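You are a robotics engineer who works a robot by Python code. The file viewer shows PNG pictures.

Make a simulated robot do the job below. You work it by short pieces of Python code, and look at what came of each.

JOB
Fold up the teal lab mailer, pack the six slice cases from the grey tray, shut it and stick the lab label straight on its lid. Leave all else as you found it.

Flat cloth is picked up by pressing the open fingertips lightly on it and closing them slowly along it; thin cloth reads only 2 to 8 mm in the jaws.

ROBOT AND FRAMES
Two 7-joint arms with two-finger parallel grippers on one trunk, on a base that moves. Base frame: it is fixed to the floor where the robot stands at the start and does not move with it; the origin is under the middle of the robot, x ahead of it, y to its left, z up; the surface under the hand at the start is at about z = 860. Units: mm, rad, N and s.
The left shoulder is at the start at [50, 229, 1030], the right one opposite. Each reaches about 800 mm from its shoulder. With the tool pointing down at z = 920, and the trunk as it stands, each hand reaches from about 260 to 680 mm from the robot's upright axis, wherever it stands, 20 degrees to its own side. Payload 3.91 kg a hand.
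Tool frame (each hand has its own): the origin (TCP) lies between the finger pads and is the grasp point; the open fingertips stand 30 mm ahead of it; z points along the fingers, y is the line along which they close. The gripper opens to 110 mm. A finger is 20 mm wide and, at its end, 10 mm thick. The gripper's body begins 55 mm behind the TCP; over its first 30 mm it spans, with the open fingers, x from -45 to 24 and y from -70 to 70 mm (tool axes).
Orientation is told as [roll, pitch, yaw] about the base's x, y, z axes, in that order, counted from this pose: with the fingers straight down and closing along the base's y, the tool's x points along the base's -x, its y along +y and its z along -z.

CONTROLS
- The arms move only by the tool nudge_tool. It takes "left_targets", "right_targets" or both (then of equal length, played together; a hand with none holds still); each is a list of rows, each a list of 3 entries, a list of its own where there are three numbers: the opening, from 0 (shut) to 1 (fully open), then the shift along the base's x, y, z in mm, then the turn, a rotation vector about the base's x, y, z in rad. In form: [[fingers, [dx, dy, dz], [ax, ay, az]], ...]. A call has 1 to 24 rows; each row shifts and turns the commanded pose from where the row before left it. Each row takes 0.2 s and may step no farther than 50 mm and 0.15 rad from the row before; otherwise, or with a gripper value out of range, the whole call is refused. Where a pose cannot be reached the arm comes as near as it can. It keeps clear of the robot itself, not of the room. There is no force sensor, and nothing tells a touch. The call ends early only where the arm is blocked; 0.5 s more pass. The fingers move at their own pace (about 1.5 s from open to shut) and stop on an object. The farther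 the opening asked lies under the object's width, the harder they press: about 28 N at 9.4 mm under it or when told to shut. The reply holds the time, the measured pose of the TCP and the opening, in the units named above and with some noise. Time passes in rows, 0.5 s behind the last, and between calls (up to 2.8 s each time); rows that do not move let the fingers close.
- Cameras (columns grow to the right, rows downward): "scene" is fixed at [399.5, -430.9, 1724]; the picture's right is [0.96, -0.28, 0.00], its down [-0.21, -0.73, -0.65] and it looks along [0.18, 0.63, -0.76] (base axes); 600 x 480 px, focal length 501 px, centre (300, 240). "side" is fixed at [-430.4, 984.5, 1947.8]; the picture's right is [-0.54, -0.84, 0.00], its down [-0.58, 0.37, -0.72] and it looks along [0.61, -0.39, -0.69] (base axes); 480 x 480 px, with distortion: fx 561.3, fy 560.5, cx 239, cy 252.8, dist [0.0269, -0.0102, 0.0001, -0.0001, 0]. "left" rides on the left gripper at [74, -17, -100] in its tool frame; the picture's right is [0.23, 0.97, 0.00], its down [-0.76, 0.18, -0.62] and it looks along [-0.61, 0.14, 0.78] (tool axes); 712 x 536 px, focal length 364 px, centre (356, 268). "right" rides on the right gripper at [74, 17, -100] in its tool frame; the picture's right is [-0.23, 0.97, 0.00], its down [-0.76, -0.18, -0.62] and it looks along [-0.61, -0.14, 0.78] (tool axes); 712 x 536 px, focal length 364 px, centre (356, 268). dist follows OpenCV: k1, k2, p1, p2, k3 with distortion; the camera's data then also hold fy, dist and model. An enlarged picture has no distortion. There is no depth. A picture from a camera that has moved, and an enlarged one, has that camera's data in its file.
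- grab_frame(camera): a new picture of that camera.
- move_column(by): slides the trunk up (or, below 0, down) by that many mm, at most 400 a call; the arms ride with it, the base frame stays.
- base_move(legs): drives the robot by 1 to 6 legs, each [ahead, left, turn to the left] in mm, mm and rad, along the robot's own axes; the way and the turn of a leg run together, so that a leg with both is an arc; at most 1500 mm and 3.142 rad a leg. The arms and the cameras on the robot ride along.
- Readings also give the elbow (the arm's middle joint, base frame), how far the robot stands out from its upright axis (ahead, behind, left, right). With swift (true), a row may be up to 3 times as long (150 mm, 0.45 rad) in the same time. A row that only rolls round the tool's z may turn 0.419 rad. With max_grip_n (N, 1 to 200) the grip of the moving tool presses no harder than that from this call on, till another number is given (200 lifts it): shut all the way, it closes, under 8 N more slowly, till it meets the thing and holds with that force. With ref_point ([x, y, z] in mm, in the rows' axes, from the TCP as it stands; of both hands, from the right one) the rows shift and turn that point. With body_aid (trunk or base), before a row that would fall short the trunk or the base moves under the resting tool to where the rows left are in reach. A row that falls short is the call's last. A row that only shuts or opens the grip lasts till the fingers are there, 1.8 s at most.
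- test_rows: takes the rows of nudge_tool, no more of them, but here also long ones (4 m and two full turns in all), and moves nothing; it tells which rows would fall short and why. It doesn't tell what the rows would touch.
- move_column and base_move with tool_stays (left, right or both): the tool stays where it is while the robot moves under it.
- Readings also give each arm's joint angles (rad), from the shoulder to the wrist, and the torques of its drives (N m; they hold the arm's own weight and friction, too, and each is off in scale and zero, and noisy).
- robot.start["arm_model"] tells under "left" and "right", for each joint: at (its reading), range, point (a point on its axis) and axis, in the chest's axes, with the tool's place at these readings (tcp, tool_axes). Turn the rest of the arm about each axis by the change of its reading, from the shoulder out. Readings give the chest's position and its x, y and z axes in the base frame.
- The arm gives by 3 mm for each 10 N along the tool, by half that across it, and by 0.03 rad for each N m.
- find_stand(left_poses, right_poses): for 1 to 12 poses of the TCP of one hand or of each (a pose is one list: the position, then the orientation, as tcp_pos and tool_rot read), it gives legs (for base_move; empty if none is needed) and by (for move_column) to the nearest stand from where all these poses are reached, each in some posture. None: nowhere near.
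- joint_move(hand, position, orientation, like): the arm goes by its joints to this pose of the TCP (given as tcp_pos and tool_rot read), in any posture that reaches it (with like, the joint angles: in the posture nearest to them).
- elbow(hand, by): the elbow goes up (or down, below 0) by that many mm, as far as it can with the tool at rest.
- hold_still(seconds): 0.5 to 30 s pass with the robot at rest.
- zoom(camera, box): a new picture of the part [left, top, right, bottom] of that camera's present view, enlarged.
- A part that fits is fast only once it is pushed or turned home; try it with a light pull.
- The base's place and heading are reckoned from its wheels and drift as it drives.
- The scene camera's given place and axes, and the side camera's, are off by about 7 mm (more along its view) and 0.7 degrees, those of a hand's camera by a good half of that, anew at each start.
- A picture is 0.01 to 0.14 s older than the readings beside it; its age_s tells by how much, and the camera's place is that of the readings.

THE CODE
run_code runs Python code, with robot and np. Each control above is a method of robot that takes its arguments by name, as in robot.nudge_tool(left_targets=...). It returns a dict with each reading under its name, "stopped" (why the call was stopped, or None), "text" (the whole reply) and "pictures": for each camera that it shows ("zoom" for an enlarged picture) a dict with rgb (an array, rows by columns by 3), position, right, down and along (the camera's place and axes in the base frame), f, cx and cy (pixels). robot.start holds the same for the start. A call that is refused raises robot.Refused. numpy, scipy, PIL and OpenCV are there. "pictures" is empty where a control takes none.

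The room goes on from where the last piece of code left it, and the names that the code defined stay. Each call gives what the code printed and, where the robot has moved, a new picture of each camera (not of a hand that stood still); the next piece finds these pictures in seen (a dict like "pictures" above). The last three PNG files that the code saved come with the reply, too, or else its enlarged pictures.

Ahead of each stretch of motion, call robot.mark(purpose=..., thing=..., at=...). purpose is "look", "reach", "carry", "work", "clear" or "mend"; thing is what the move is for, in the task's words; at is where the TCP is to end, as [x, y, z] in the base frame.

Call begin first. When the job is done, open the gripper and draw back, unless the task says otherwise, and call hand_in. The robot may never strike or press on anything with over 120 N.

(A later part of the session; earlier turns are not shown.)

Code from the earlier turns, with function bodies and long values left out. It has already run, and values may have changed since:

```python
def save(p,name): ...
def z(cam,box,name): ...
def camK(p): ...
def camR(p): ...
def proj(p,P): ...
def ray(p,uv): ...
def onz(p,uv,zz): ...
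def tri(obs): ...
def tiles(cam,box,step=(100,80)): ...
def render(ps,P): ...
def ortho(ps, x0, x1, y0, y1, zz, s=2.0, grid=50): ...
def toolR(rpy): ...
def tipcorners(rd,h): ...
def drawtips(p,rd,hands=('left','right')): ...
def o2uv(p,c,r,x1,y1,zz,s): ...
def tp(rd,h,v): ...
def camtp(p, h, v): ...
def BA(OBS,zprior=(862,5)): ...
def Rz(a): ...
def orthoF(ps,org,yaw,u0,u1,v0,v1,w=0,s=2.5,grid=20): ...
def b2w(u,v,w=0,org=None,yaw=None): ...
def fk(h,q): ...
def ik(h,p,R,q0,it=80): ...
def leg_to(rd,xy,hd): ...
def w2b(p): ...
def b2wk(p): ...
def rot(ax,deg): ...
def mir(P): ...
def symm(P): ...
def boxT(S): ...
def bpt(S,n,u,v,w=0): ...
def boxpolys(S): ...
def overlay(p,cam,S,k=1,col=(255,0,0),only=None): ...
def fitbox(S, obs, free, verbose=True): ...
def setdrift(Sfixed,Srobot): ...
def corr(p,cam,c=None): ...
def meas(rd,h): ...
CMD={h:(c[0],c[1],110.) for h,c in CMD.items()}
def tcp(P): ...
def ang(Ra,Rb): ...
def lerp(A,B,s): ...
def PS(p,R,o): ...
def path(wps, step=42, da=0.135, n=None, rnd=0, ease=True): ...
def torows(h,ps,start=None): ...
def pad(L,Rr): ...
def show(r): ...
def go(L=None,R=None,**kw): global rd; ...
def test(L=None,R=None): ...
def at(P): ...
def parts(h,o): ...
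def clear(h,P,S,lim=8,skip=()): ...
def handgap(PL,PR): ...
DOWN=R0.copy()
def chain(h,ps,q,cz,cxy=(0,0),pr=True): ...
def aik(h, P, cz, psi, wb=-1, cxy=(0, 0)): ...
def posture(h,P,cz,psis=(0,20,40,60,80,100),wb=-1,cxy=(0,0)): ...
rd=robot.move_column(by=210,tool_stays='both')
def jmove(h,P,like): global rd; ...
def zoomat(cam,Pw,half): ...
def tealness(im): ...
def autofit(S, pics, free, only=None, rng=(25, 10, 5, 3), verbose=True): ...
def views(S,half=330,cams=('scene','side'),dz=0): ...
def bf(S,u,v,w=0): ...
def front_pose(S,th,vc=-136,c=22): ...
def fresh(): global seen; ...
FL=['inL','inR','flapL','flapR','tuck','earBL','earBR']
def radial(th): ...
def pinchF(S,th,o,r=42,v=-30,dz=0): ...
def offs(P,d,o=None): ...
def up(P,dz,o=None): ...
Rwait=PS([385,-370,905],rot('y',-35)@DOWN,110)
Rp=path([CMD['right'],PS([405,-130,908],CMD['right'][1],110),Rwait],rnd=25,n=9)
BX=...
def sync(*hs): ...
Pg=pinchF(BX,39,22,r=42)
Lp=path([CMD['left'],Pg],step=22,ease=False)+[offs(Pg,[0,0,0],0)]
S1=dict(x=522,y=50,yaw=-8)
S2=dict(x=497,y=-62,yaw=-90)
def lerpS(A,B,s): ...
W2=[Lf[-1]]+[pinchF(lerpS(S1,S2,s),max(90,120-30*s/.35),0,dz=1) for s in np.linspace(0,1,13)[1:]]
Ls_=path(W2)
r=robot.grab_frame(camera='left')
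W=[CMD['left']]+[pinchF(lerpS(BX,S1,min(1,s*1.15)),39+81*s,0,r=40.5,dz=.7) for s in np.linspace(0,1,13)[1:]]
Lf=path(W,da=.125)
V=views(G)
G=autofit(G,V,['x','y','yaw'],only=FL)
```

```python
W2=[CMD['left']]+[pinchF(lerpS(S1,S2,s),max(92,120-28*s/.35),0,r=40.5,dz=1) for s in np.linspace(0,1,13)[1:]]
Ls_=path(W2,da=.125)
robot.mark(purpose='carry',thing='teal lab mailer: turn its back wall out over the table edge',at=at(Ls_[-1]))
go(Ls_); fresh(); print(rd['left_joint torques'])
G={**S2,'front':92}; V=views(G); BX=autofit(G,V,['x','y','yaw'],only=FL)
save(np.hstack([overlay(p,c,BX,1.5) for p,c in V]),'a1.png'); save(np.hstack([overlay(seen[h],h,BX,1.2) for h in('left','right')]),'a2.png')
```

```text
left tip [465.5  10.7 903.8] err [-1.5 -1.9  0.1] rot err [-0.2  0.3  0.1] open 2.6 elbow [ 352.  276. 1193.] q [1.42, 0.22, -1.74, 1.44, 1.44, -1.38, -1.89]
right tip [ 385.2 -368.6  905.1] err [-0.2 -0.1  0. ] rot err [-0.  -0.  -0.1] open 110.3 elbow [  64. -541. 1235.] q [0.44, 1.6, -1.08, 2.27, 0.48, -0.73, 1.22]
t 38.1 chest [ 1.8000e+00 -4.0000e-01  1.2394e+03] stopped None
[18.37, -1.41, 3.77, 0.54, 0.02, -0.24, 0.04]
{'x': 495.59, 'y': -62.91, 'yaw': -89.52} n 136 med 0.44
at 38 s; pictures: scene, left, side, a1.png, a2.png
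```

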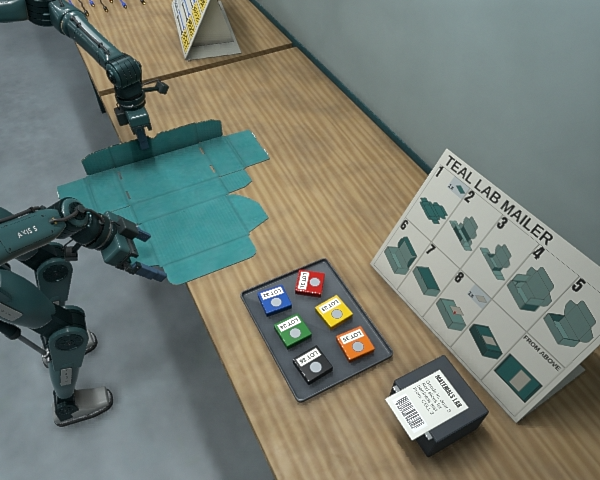

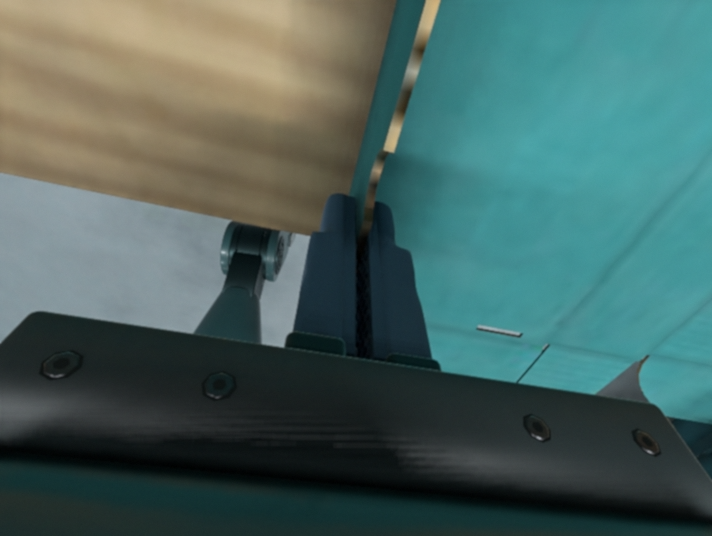

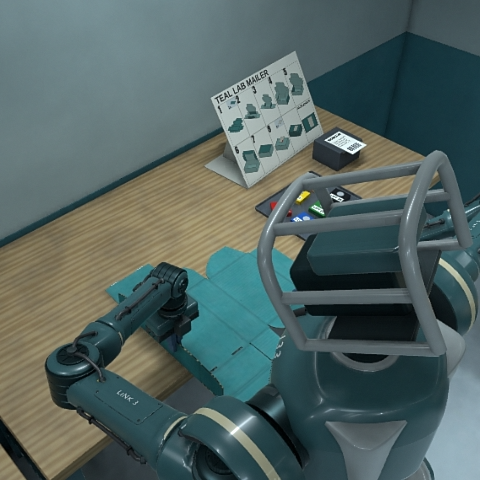

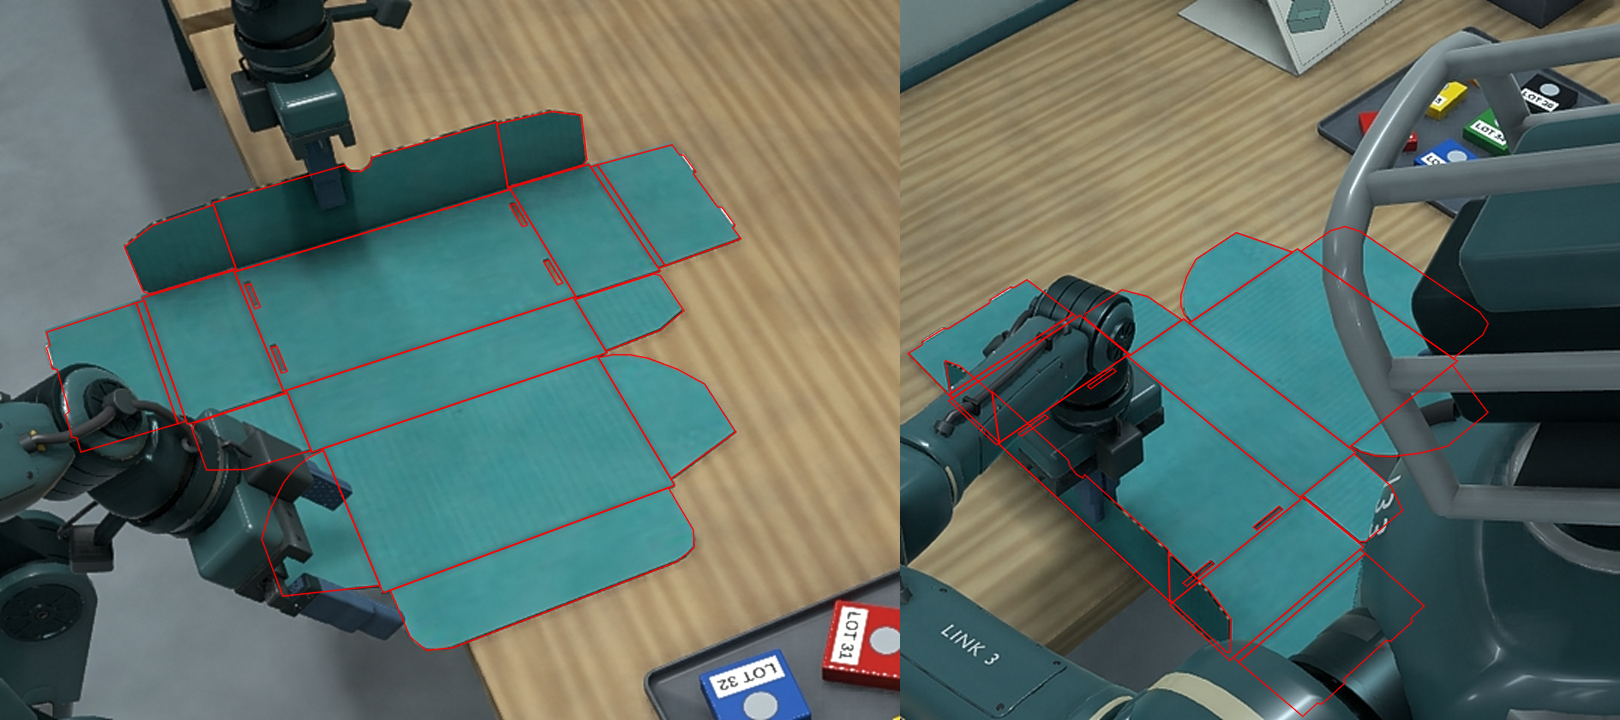

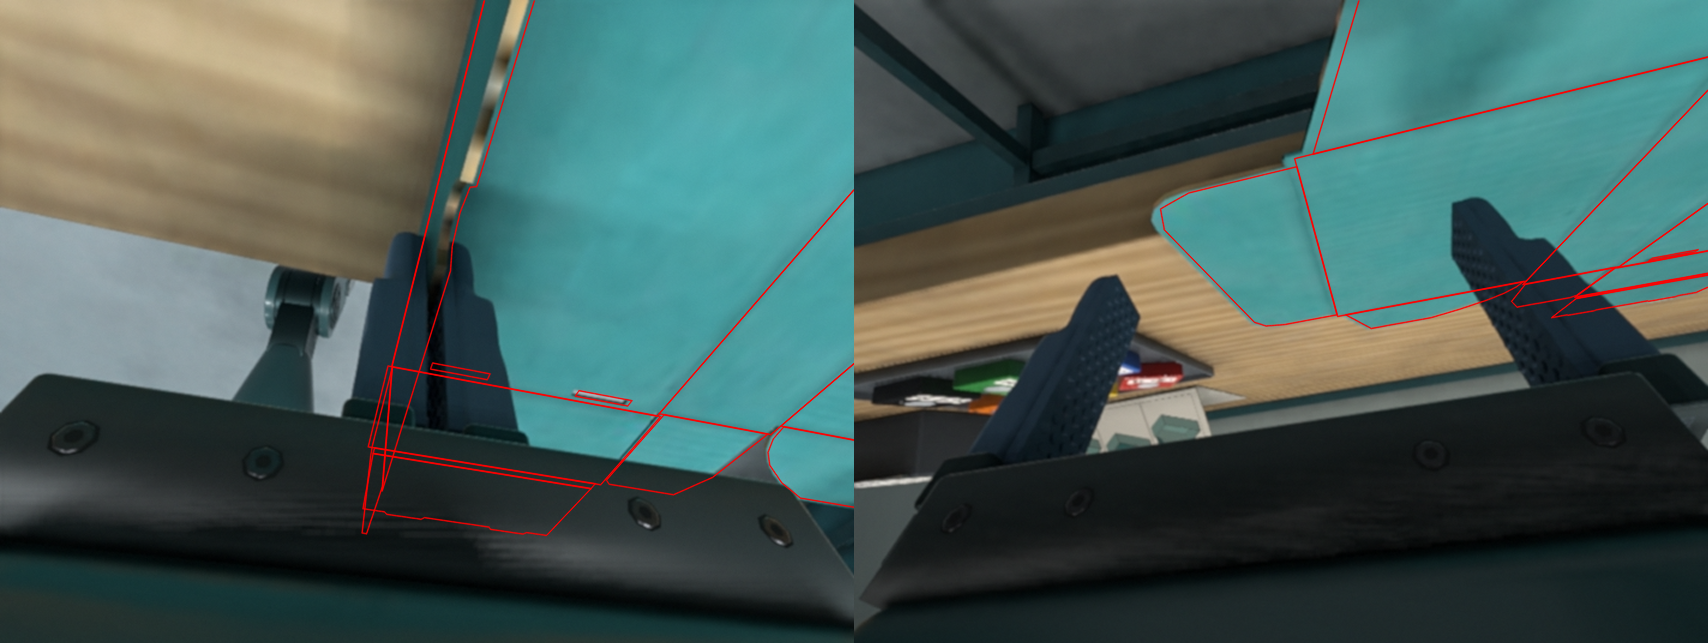

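```python
def touchpose(Rw_,o,side,point,nin):
    # pose whose fingertip (side +1/-1; 0 = both shut) just touches the plane through point, pushing along nin
    if side==0: F=np.zeros(3); cs=[(a,b*(o/2+9),0) for a in(-10,10) for b in(-1,1)]
    else: F=np.array([0,side*(o/2+5),0.]); cs=[(a,b,0) for a in(-10,10) for b in(-4.5,4.5)]
    d=max((Rw_@np.array(c,float))@nin for c in cs)
    return PS(point-d*nin-Rw_@F,Rw_,o)
def back_pose(S,th,r=55,v=-99):
    pitch=np.interp(th,[0,45,90,125],[108,95,72,52]); yw=np.interp(th,[0,45,90,125],[0,14,19,17])
    Rw_=rot('z',S['yaw']+90+yw)@rot('y',-pitch)@DOWN
    R,t=boxT({**S,'back':th})['back']
    return touchpose(Rw_,110,1,R@np.array([76+r,v,-2.7])+t,R[:,2])
RLp=rot('z',BX['yaw']-90)@DOWN
pinP=PS(bf(BX,-32,-38,-7),RLp,40)
c=CMD['left']
Lp=[offs(c,[0,0,0],25)]+path([offs(c,[0,0,0],25),PS(bf(BX,-75,-30,92),RLp,30),PS(bf(BX,-32,-38,92),RLp,40),up(pinP,15)],rnd=18,step=35)
B0=back_pose(BX,0)
Rp=path([CMD['right'],PS([318,-385,885],rot('y',-42)@DOWN,110),PS([300,-365,800],rot('y',-72)@DOWN,110),PS([365,-290,800],rot('y',-100)@DOWN,110),up(B0,-14)],rnd=35)
for P in Lp: print(P[0].round(),clear('left',P,BX))
for P in Rp: print(P[0].round(),clear('right',P,BX,15))
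ths=[0,9,19,30,41,52,63,74,85,95,104,112,118,122]
Bp=[back_pose(BX,t) for t in ths]
for t,P in zip(ths,Bp): print(t,P[0].round(),clear('right',P,{**BX,'back':t,'lid':min(0,92-t)},10),handgap(pinP,P))
print(clear('left',pinP,{**BX,'back':122,'lid':-30},15))
test(Lp,Rp); test(None,Rp+Bp)
```

```text
[467.  13. 904.] {}
[466.  12. 920.] {}
[464.   6. 951.] {}
[458. -25. 952.] {}
[457. -31. 921.] {}
[457. -31. 888.] {'front:fing-': 6.5}
[457. -31. 871.] {'base:tip+': 8.0, 'base:tip-': 8.0, 'front:fing-': 6.5, 'front:blk-': 7.0}
[ 368. -373.  900.] {}
[ 334. -380.  887.] {}
[ 316. -380.  867.] {'flapR:tip+': 12.5}
[ 310. -376.  846.] {}
[ 306. -371.  826.] {}
[ 307. -362.  811.] {}
[ 314. -349.  802.] {}
[ 329. -332.  800.] {}
[ 346. -312.  800.] {}
[ 365. -291.  805.] {}
[ 387. -266.  825.] {}
[ 398. -255.  837.] {'earBR:body': 11.8}
0 [ 398. -255.  851.] {'back:tip+': 3.4, 'lid:tip-': 2.7, 'earBR:tip+': 6.6, 'earBR:fing+': 9.8, 'earBR:body': 5.1, 'flapR:tip-': 4.1, 'flapR:fing-': 9.8} (120.9, 'body', 'tip+')
9 [ 401. -256.  859.] {'back:tip+': 3.6, 'earBR:tip+': 6.1, 'earBR:fing+': 8.0, 'earBR:body': 3.7} (116.7, 'body', 'tip+')
19 [ 404. -256.  868.] {'back:tip+': 3.3, 'lid:tip+': 9.8, 'earBR:tip+': 5.7, 'earBR:fing+': 6.5, 'earBR:body': 5.1, 'table:tip-': 6.2} (111.1, 'body', 'tip+')
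30 [ 408. -253.  879.] {'back:tip+': 3.0, 'lid:tip+': 9.9, 'earBR:tip+': 5.4, 'earBR:fing+': 5.0, 'table:tip-': 8.4} (103.6, 'body', 'tip+')
41 [ 411. -248.  889.] {'back:tip+': 3.3, 'earBR:tip+': 5.4, 'earBR:fing+': 4.4} (95.0, 'body', 'tip+')
52 [ 413. -241.  899.] {'back:tip+': 2.4, 'earBR:tip+': 5.5, 'earBR:fing+': 3.9} (85.0, 'body', 'tip+')
63 [ 415. -232.  907.] {'back:tip+': 2.8, 'lid:tip+': 8.8, 'earBR:tip+': 5.6, 'earBR:fing+': 3.9} (74.1, 'body', 'tip+')
74 [ 416. -222.  913.] {'back:tip+': 3.0, 'lid:tip+': 7.2, 'earBR:tip+': 6.1, 'earBR:fing+': 3.5, 'flapR:tip+': 8.9, 'flapR:fing+': 9.0} (62.3, 'body', 'tip+')
85 [ 417. -210.  917.] {'back:tip+': 2.7, 'back:fing+': 9.5, 'lid:tip+': 6.4, 'earBR:tip+': 7.1, 'earBR:fing+': 5.3, 'flapR:tip+': 7.8, 'flapR:fing+': 6.7} (50.3, 'body', 'tip+')
95 [ 417. -199.  918.] {'back:tip+': 2.6, 'back:fing+': 9.6, 'lid:tip+': 6.0, 'earBR:tip+': 6.6, 'earBR:fing+': 6.3, 'flapR:tip+': 7.3, 'flapR:fing+': 6.1} (39.7, 'body', 'tip+')
104 [ 416. -191.  918.] {'back:tip+': 2.8, 'lid:tip+': 6.9, 'earBR:tip+': 6.3, 'earBR:fing+': 7.6, 'flapR:tip+': 8.6, 'flapR:fing+': 8.1} (32.4, 'body', 'tip+')
112 [ 416. -184.  917.] {'back:tip+': 2.6, 'lid:tip+': 8.1, 'earBR:tip+': 6.5, 'earBR:fing+': 9.1, 'flapR:fing+': 9.9} (27.4, 'body', 'tip+')
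118 [ 416. -179.  916.] {'back:tip+': 2.5, 'lid:tip+': 9.1, 'earBR:tip+': 6.7} (24.9, 'body', 'tip+')
122 [ 415. -176.  914.] {'back:tip+': 2.6, 'lid:tip+': 9.7, 'earBR:tip+': 6.9} (24.1, 'body', 'tip+')
{'base:tip+': -4.0, 'base:tip-': -4.0, 'front:tip-': 13.4, 'front:fing-': 6.9, 'front:blk-': 3.5, 'front:body': 7.0, 'lid:body': -1.2, 'tuck:wrist': 13.5, 'table:tip+': -4.7, 'table:tip-': -4.7}
12 rows: every row is in reach
26 rows: every row is in reach
at 38 s; pictures: scene, side
```

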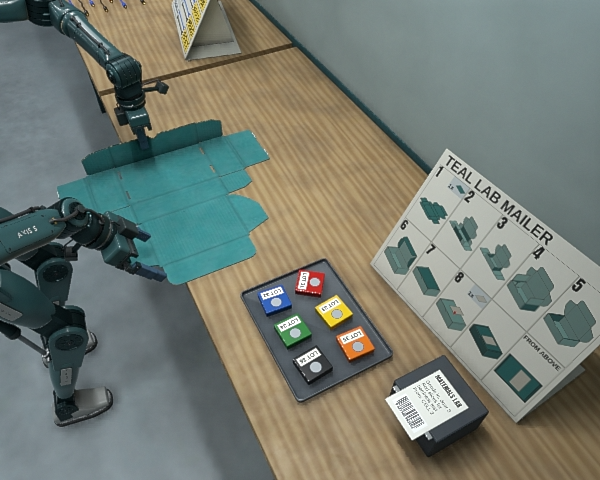

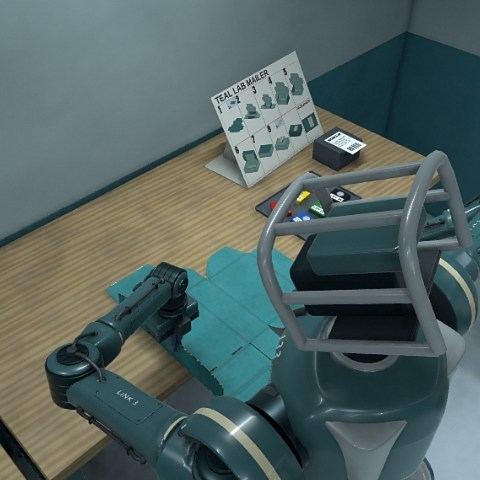

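```python
def back_pose(S,th,r=55,v=-100):
    pitch=np.interp(th,[0,45,90,125],[108,95,72,52]); yw=np.interp(th,[0,20,50,90,125],[0,2,15,20,17])
    Rw_=rot('z',S['yaw']+90+yw)@rot('y',-pitch)@DOWN
    R,t=boxT({**S,'back':th})['back']
    return touchpose(Rw_,110,1,R@np.array([76+r,v,-2.7])+t,R[:,2])
pinP=PS(bf(BX,-24,-38,-7),RLp,40)
Lp=[offs(c,[0,0,0],12),offs(c,[0,0,0],25)]+path([offs(c,[0,0,0],25),PS(bf(BX,-75,-30,94),RLp,30),PS(bf(BX,-24,-38,94),RLp,40),up(pinP,17)],rnd=18,step=24)
robot.mark(purpose='reach',thing='floor and back wall of the teal lab mailer',at=at(Lp[-1]))
go(Lp,Rp); fresh(); tq0=np.array(rd['left_joint torques']); print(tq0)
V=views(BX); BX=autofit(BX,V,['x','y','yaw'],only=FL); BX=autofit(BX,V,['front'],only=['front','earFL','earFR'],rng=(15,6,4))
save(np.hstack([overlay(p,c,BX,1.5) for p,c in V]),'a1.png'); save(np.hstack([overlay(seen[h],h,BX,1.2) for h in('left','right')]),'a2.png')
```

```text
left tip [457.5 -40.4 873.5] err [ 0.1 -1.2  0.5] rot err [0.2 0.  0. ] open 39.8 elbow [ 354.  231. 1170.] q [1.36, 0.07, -1.76, 1.31, 1.41, -1.33, -1.86]
right tip [ 398.1 -254.5  838.1] err [-0.1  0.2  1.3] rot err [-0.1 -0.  -0.1] open 110.3 elbow [ 122. -425. 1008.] q [0.3, 0.74, -1.59, 1.41, -1.58, -1.61, 2.48]
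t 41.0 chest [ 1.5000e+00 -1.2000e+00  1.2391e+03] stopped None
[18.87 -0.99  3.64  1.01 -0.02 -0.05  0.08]
{'x': 495.19, 'y': -68.14, 'yaw': -89.25} n 133 med 0.37
{'front': 29.33} n 21 med 0.62
at 41 s; pictures: scene, right, left, side, a1.png, a2.png
```

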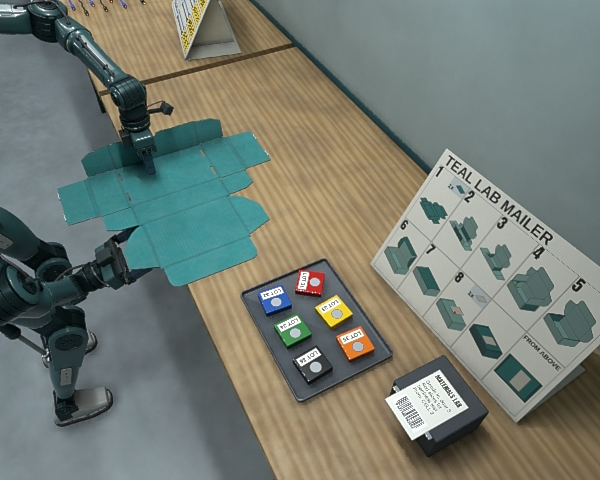

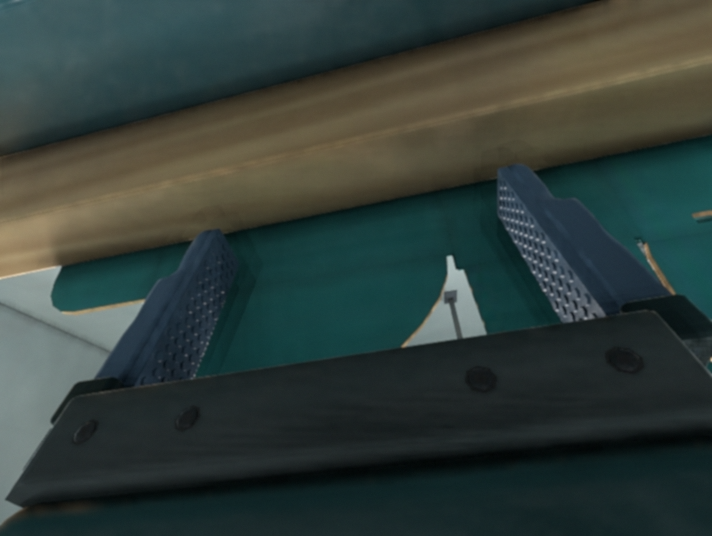

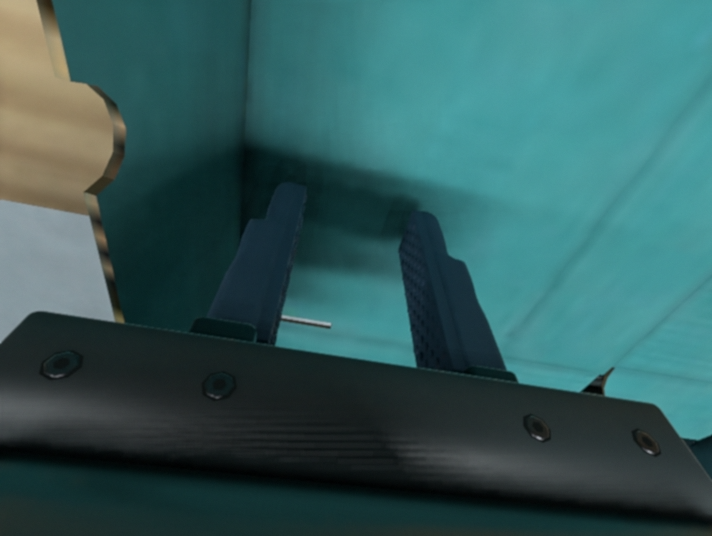

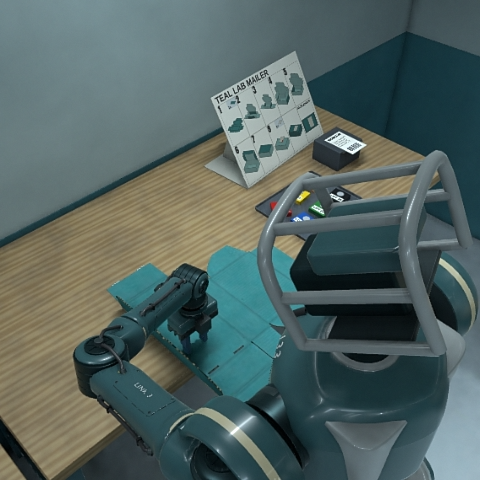

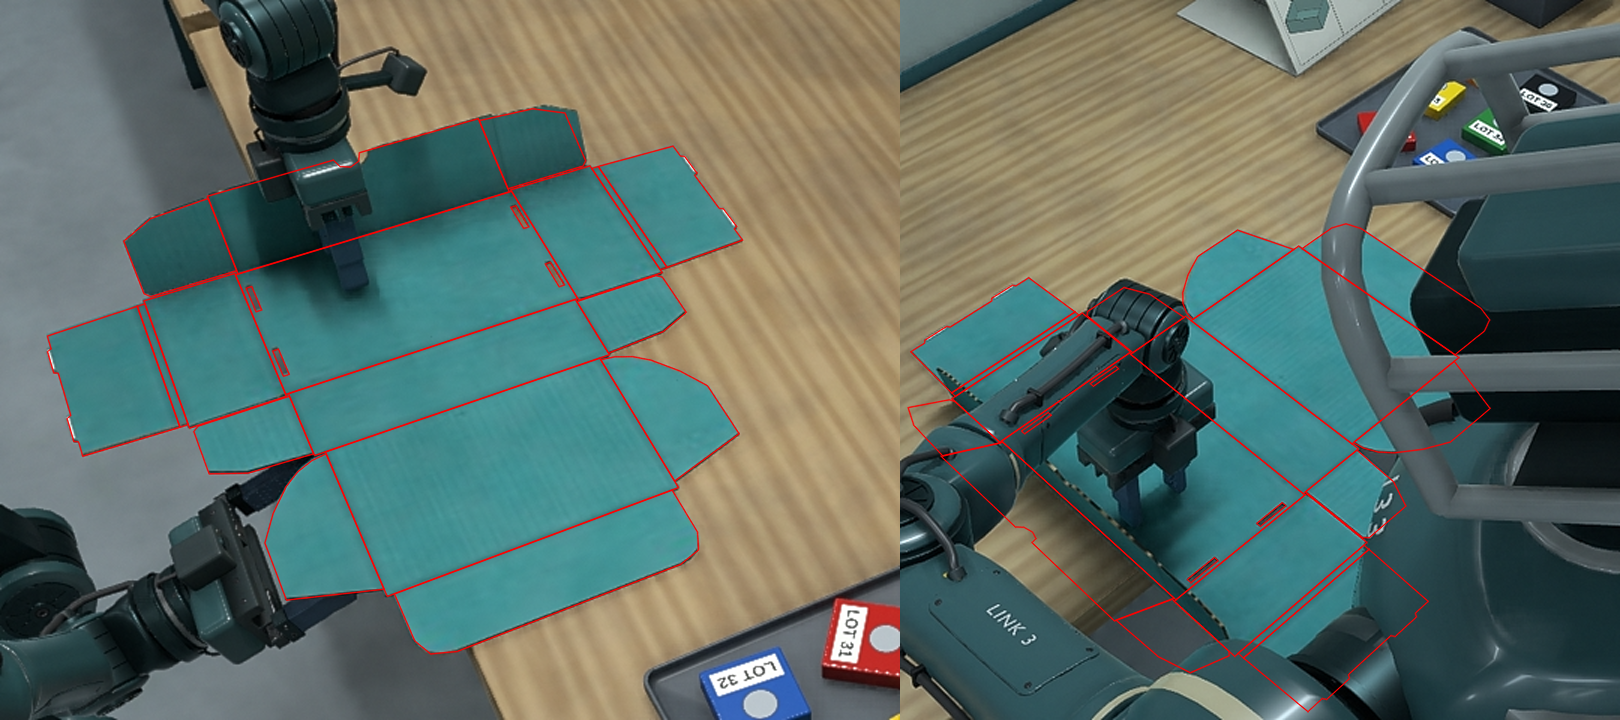

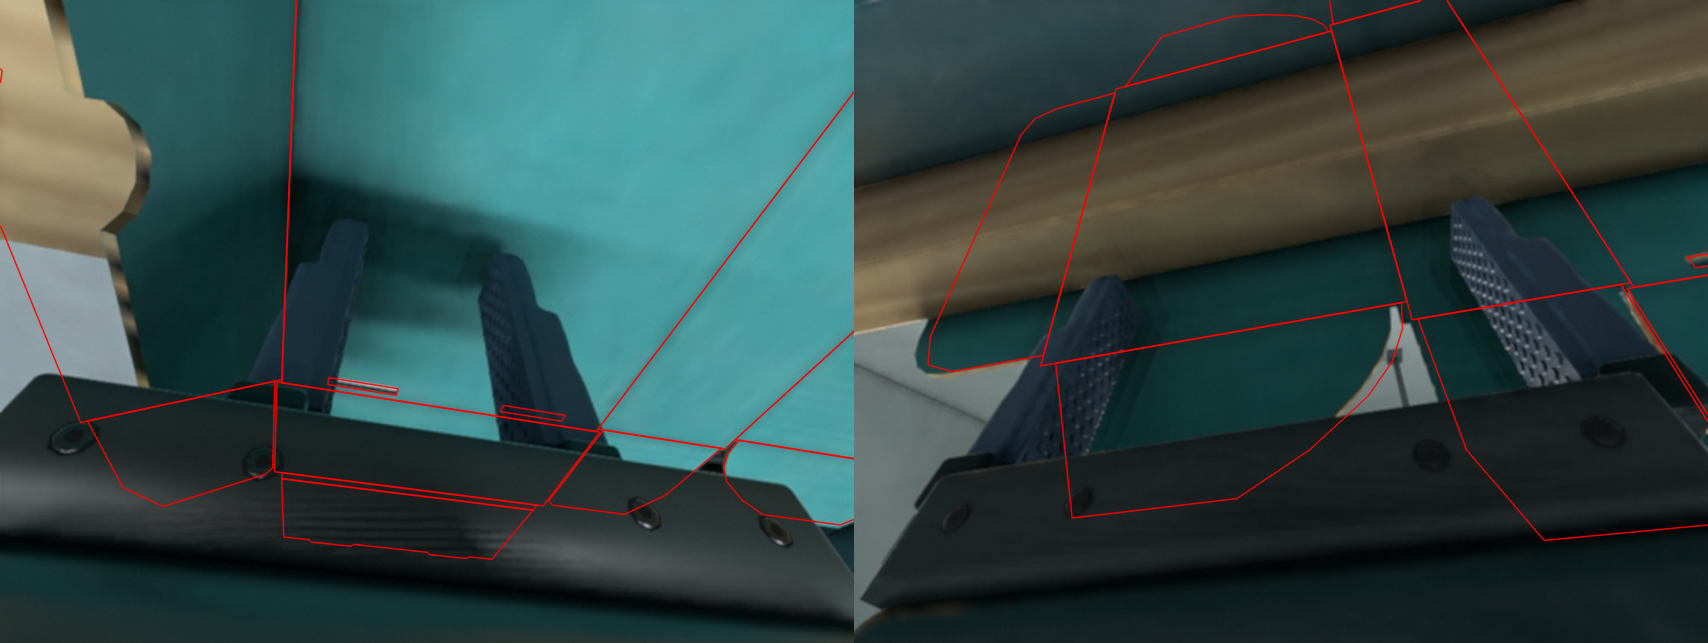

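```python
BX['front']=75
BX=fitbox(BX,[(seen['left'],'left',(70,81),'front',(-147,11)),(seen['left'],'left',(98,194),'front',(-147,-11)),(V[1][0],'side',np.array((938-900,368))/1.5,'earFL',(-130,187))],['front'])
save(np.hstack([overlay(V[1][0],'side',BX,1.5)[:643],overlay(seen['left'],'left',BX,1.2)]),'a1.png')
```

```text
{'front': 79.51} res mm [-0.9, 1.6, -1.1, 2.5, -0.1, -1.8]
at 41 s; pictures: a1.png
```

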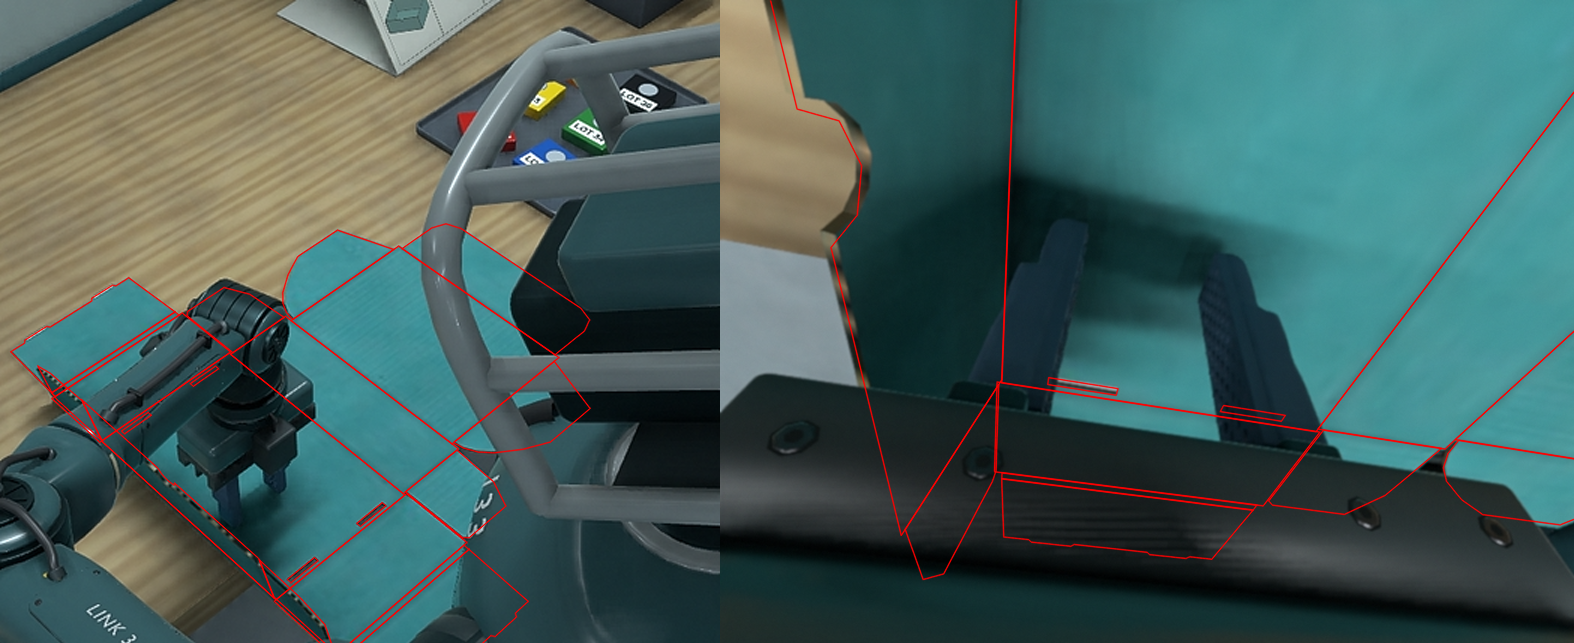

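```python
sync('left','right')
def bR(S,M): return rot('z',S['yaw'])@M
pinP=PS(bf(BX,-8,-5,3.1-7),bR(BX,rot('y',-18)@DOWN),80)
c=CMD['left']
Lp=path([c,PS(bf(BX,-14,-20,24),bR(BX,rot('y',-5)@rot('z',-40)@DOWN),55),up(pinP,20)],rnd=10)+[up(pinP,10),up(pinP,3),pinP]
for P in Lp: print(P[0].round(),clear('left',P,BX))
for l in(-20,-25,-30): print(l,clear('left',pinP,{**BX,'back':135,'lid':l},12))
B0=back_pose(BX,0); Rp=path([CMD['right'],up(B0,-8)],n=4)
r=test(Lp,Rp)
if 'every row' in r['text']:
    robot.mark(purpose='work',thing='floor of the teal lab mailer: hold it down',at=at(pinP))
    go(Lp,Rp); print(rd['left_joint torques'],tq0)
```

```text
[459. -42. 875.] {}
[461. -44. 877.] {}
[464. -46. 879.] {}
[467. -48. 881.] {}
[469. -50. 883.] {}
[472. -52. 884.] {}
[475. -54. 885.] {}
[478. -55. 885.] {}
[480. -56. 884.] {}
[483. -58. 883.] {}
[486. -59. 881.] {}
[489. -60. 880.] {}
[490. -60. 879.] {}
[490. -60. 869.] {'base:tip+': 3.3, 'base:tip-': 3.3, 'table:tip+': 5.3, 'table:tip-': 5.3}
[490. -60. 862.] {'base:tip+': -2.7, 'base:tip-': -2.7, 'table:tip+': -1.7, 'table:tip-': -1.7}
[490. -60. 859.] {'base:tip+': -3.0, 'base:tip-': -3.0, 'table:tip+': -4.7, 'table:tip-': -4.7}
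-20 {'base:tip+': -3.0, 'base:tip-': -3.0, 'lid:body': -4.5, 'lid:motor': -8.7, 'lid:wrist': -17.3, 'tuck:wrist': -23.4, 'table:tip+': -4.7, 'table:tip-': -4.7}
-25 {'base:tip+': -3.0, 'base:tip-': -3.0, 'lid:body': 1.4, 'lid:motor': -0.8, 'lid:wrist': -4.3, 'tuck:wrist': -6.6, 'table:tip+': -4.7, 'table:tip-': -4.7}
-30 {'base:tip+': -3.0, 'base:tip-': -3.0, 'lid:body': 6.2, 'lid:motor': 6.8, 'lid:wrist': 6.4, 'tuck:wrist': 8.7, 'table:tip+': -4.7, 'table:tip-': -4.7}
16 rows: every row is in reach
left tip [489.3 -59.7 865.6] err [-0.8  0.5  6.5] rot err [-0.1 -0.1  0.4] open 81.0 elbow [ 341.  267. 1130.] q [1.22, 0.18, -1.59, 1.26, 1.41, -1.11, -0.48]
right tip [ 396.8 -261.3  841.9] err [-0.9 -0.8 -0.9] rot err [-0.1  0.   0. ] open 110.3 elbow [ 120. -430. 1014.] q [0.3, 0.78, -1.59, 1.44, -1.58, -1.6, 2.48]
t 45.5 chest [ 4.0000e-01 -8.0000e-01  1.2376e+03] stopped None
[13.37, -1.79, 1.28, 0.16, -0.74, 0.66, -0.01] [18.87 -0.99  3.64  1.01 -0.02 -0.05  0.08]
at 45 s; pictures: scene, right, left, side
```

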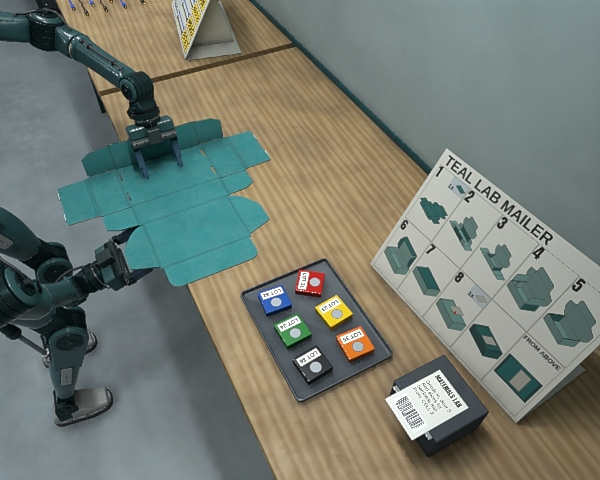

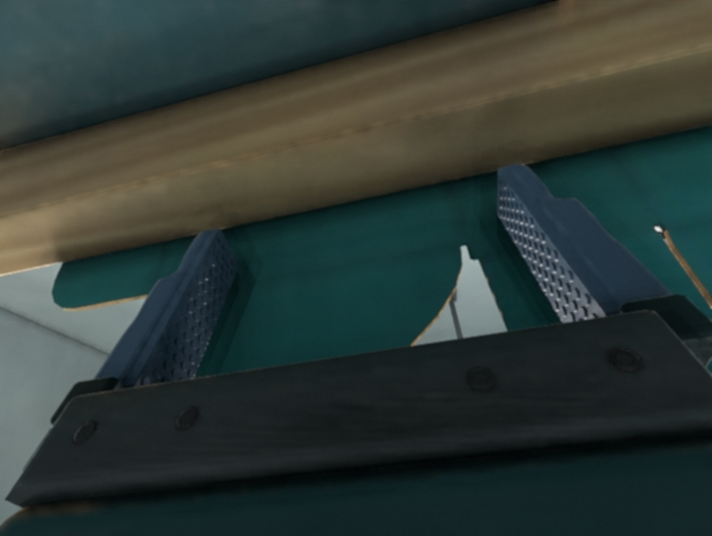

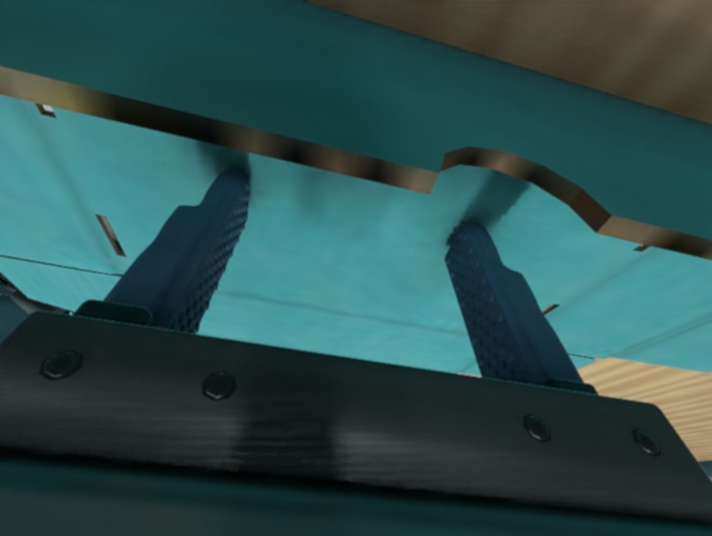

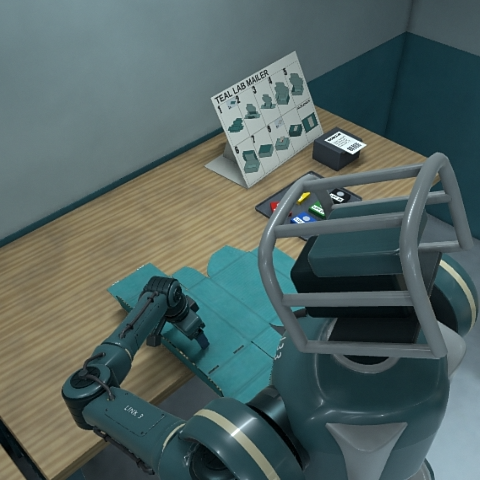

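```python
ths=[0,9,19,30,41,52,63,74,85,95,104,110]
Bp=[back_pose(BX,t) for t in ths]
pinP=up(pinP,-3.5)
robot.mark(purpose='work',thing='back wall of the teal lab mailer: fold it up',at=at(Bp[-1]))
go([pinP],Bp); print(rd['left_joint torques']); fresh()
G={**BX,'back':110,'lid':0}; V=views(G,280); G=autofit(G,V,['x','y','yaw'],only=['inL','inR','earFL','earFR'],rng=(10,5,3)); G=autofit(G,V,['back','lid'],only=['tuck','flapL','flapR','earBL','earBR'])
save(np.hstack([overlay(p,c,G,1.5) for p,c in V]),'a1.png'); save(np.hstack([overlay(seen[h],h,G,1.2) for h in('left','right')]),'a2.png')
```

```text
left tip [489.2 -60.3 866.4] err [-0.9 -0.1 10.8] rot err [-0.2 -0.1  0.8] open 80.7 elbow [ 341.  263. 1134.] q [1.22, 0.18, -1.59, 1.26, 1.41, -1.11, -0.48]
right tip [ 416.7 -194.9  919.3] err [ 1.  -3.8  1.8] rot err [-0.4  0.2  0. ] open 109.4 elbow [ 139. -511. 1148.] q [0.76, 1.22, -1.62, 2.31, -0.42, -0.84, 1.61]
t 48.3 chest [-1.0000e-01  6.0000e-01  1.2397e+03] stopped None
[9.83, -1.36, -0.38, 0.8, -0.59, 0.23, -0.09]
{'x': 497.11, 'y': -66.14, 'yaw': -89.7} n 51 med 0.54
{'back': 106.3, 'lid': 0.6} n 68 med 0.67
at 48 s; pictures: scene, right, side, a1.png, a2.png
```

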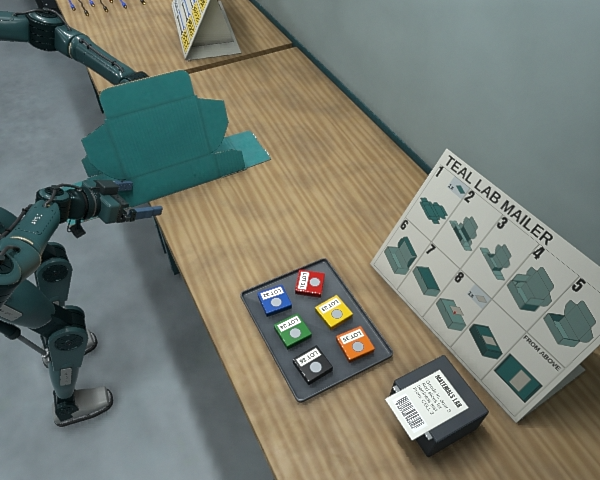

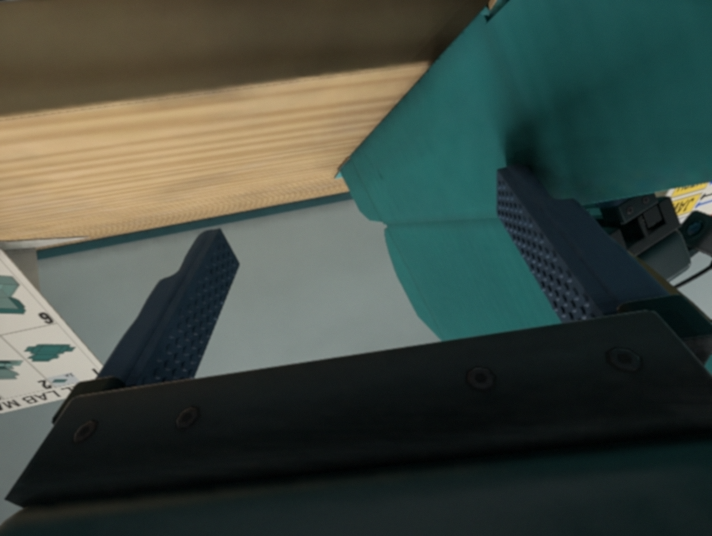

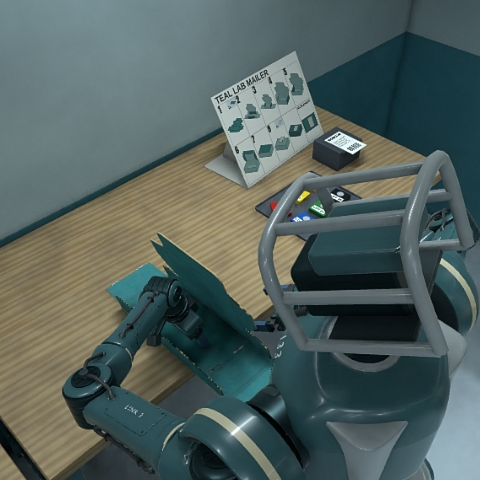

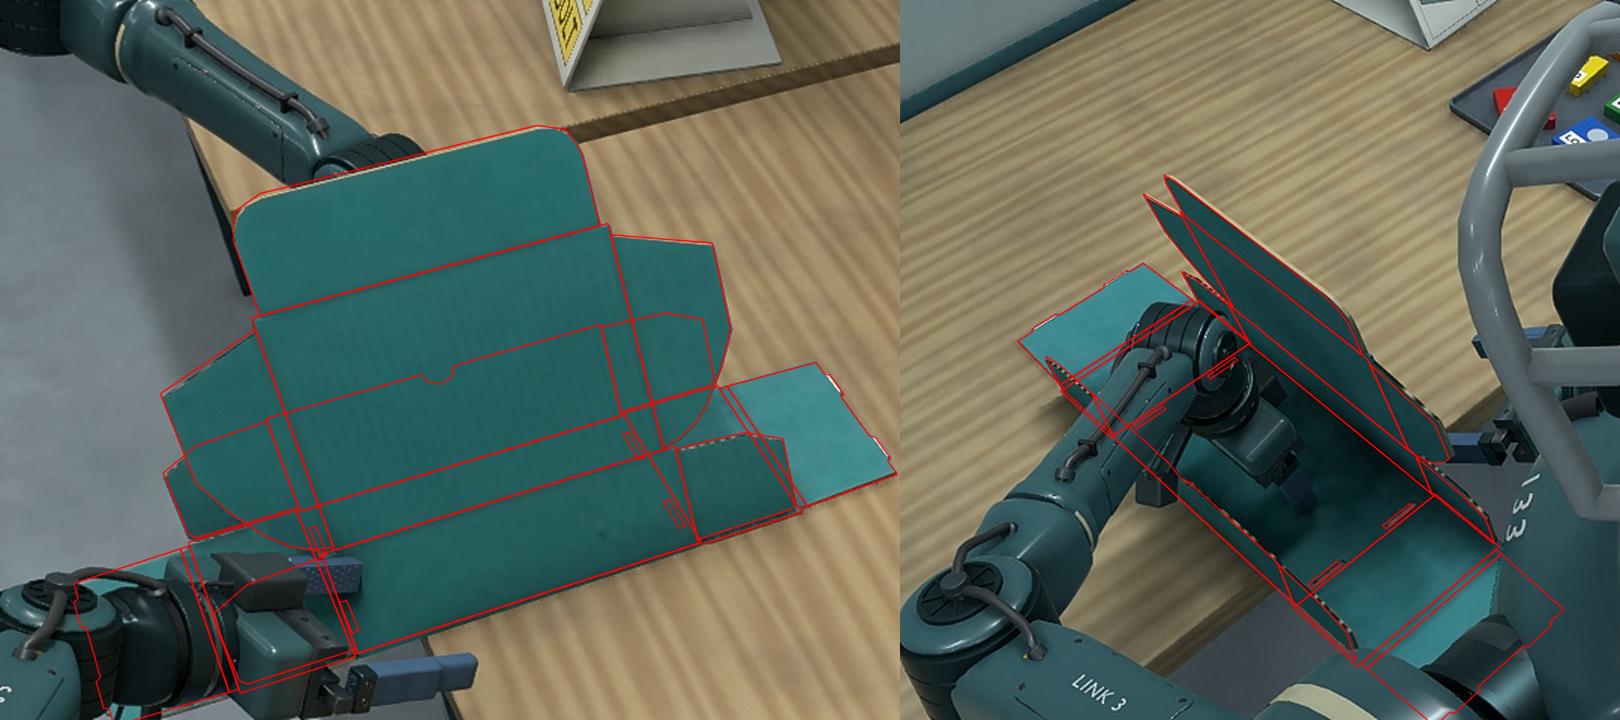

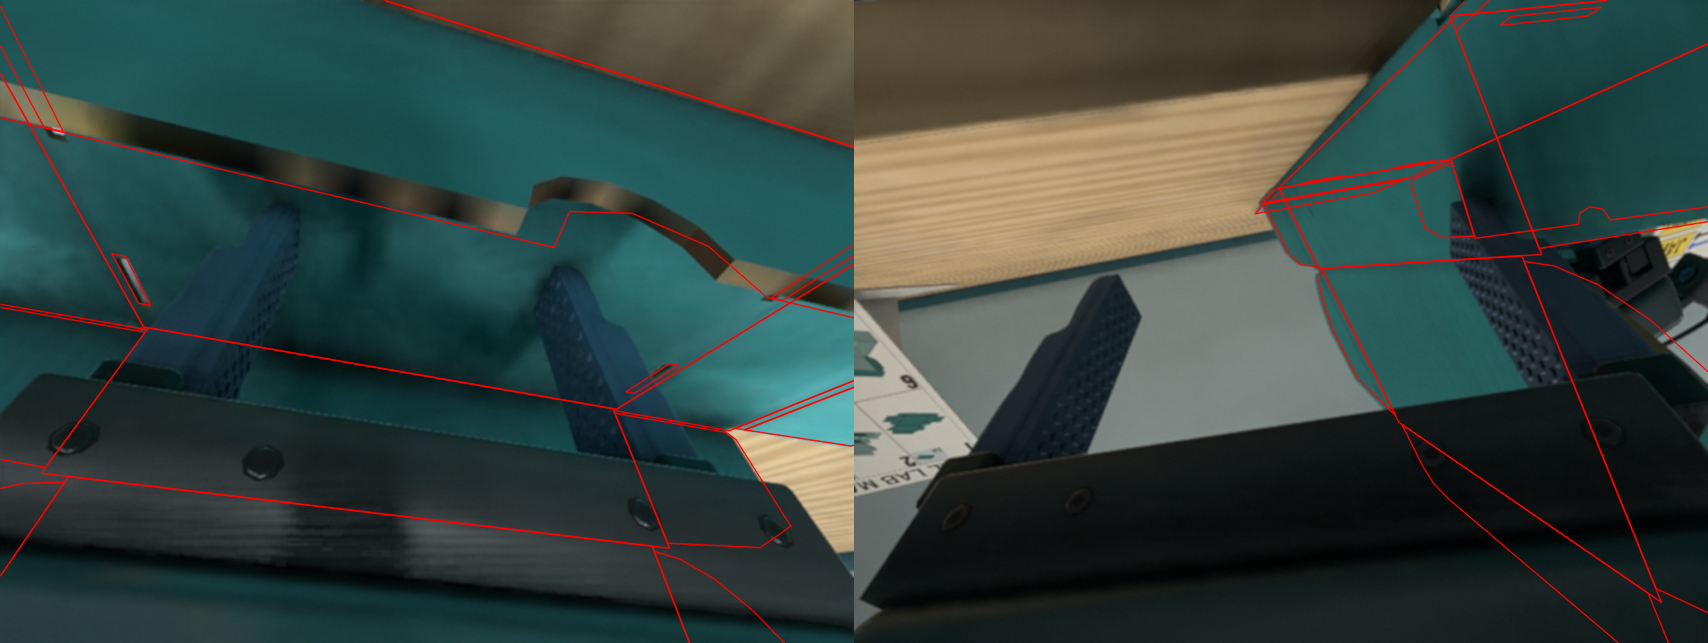

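```python
BX.update(x=496.5,y=-66.5,yaw=-89.6)
ths=[117,124,130,135,139,139,128,112,95,78]
Bp=[back_pose(BX,t) for t in ths]
for t,P in zip(ths,Bp): print(t,P[0].round(),clear('right',P,{**BX,'back':t,'lid':min(0,110-t)},6),handgap(pinP,P))
r=test(None,Bp)
if 'every row' in r['text']:
    robot.mark(purpose='work',thing='back wall of the teal lab mailer: overbend it',at=at(Bp[4]))
    go(None,Bp[:5]); print(rd['left_joint torques'],rd['right_joint torques']); fresh()
    G={**BX,'back':135,'lid':-22}; V=views(G,280); G=autofit(G,V,['back','lid'],only=['tuck','flapL','flapR','earBL','earBR'],rng=(12,6,3))
    save(np.hstack([overlay(p,c,G,1.5) for p,c in V]),'a1.png'); save(np.hstack([overlay(seen[h],h,G,1.2) for h in('left','right')]),'a2.png')
```

```text
117 [ 416. -183.  916.] {'back:tip+': 2.8} (53.2, 'body', 'tip+')
124 [ 415. -177.  914.] {'back:tip+': 3.2} (49.7, 'body', 'tip+')
130 [ 415. -173.  911.] {'back:tip+': 3.4} (47.9, 'body', 'tip+')
135 [ 415. -169.  909.] {'back:tip+': 3.7} (47.1, 'body', 'tip+')
139 [ 415. -166.  907.] {'back:tip+': 3.9} (47.1, 'body', 'tip+')
139 [ 415. -166.  907.] {'back:tip+': 3.9} (47.1, 'body', 'tip+')
128 [ 415. -174.  912.] {'back:tip+': 3.4} (48.4, 'body', 'tip+')
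112 [ 416. -187.  917.] {'back:tip+': 2.6} (56.2, 'body', 'tip+')
95 [ 418. -202.  918.] {'back:tip+': 2.4} (69.5, 'body', 'tip+')
78 [ 417. -221.  915.] {'back:tip+': 2.7, 'earBR:fing+': 4.5} (87.9, 'body', 'tip+')
10 rows: every row is in reach
left tip [489.9 -59.5 864.5] err [-0.2  0.7  8.9] rot err [-0.  -0.2  0.1] open 80.7 elbow [ 341.  263. 1134.] q [1.22, 0.18, -1.59, 1.25, 1.41, -1.11, -0.5]
right tip [ 413.2 -172.6  910.2] err [-1.5 -6.9  3.3] rot err [-0.2 -0.2 -0.1] open 107.8 elbow [ 166. -498. 1135.] q [0.83, 1.11, -1.62, 2.33, -0.12, -0.98, 1.44]
t 49.5 chest [-6.0000e-01 -6.0000e-01  1.2418e+03] stopped None
[9.03, -3.05, 0.81, 0.97, -0.03, 0.79, 0.18] [5.62, -1.91, 3.76, 5.74, -0.41, 2.37, 0.18]
{'back': 130.17, 'lid': -18.76} n 35 med 0.25
at 50 s; pictures: scene, right, side, a1.png, a2.png
```

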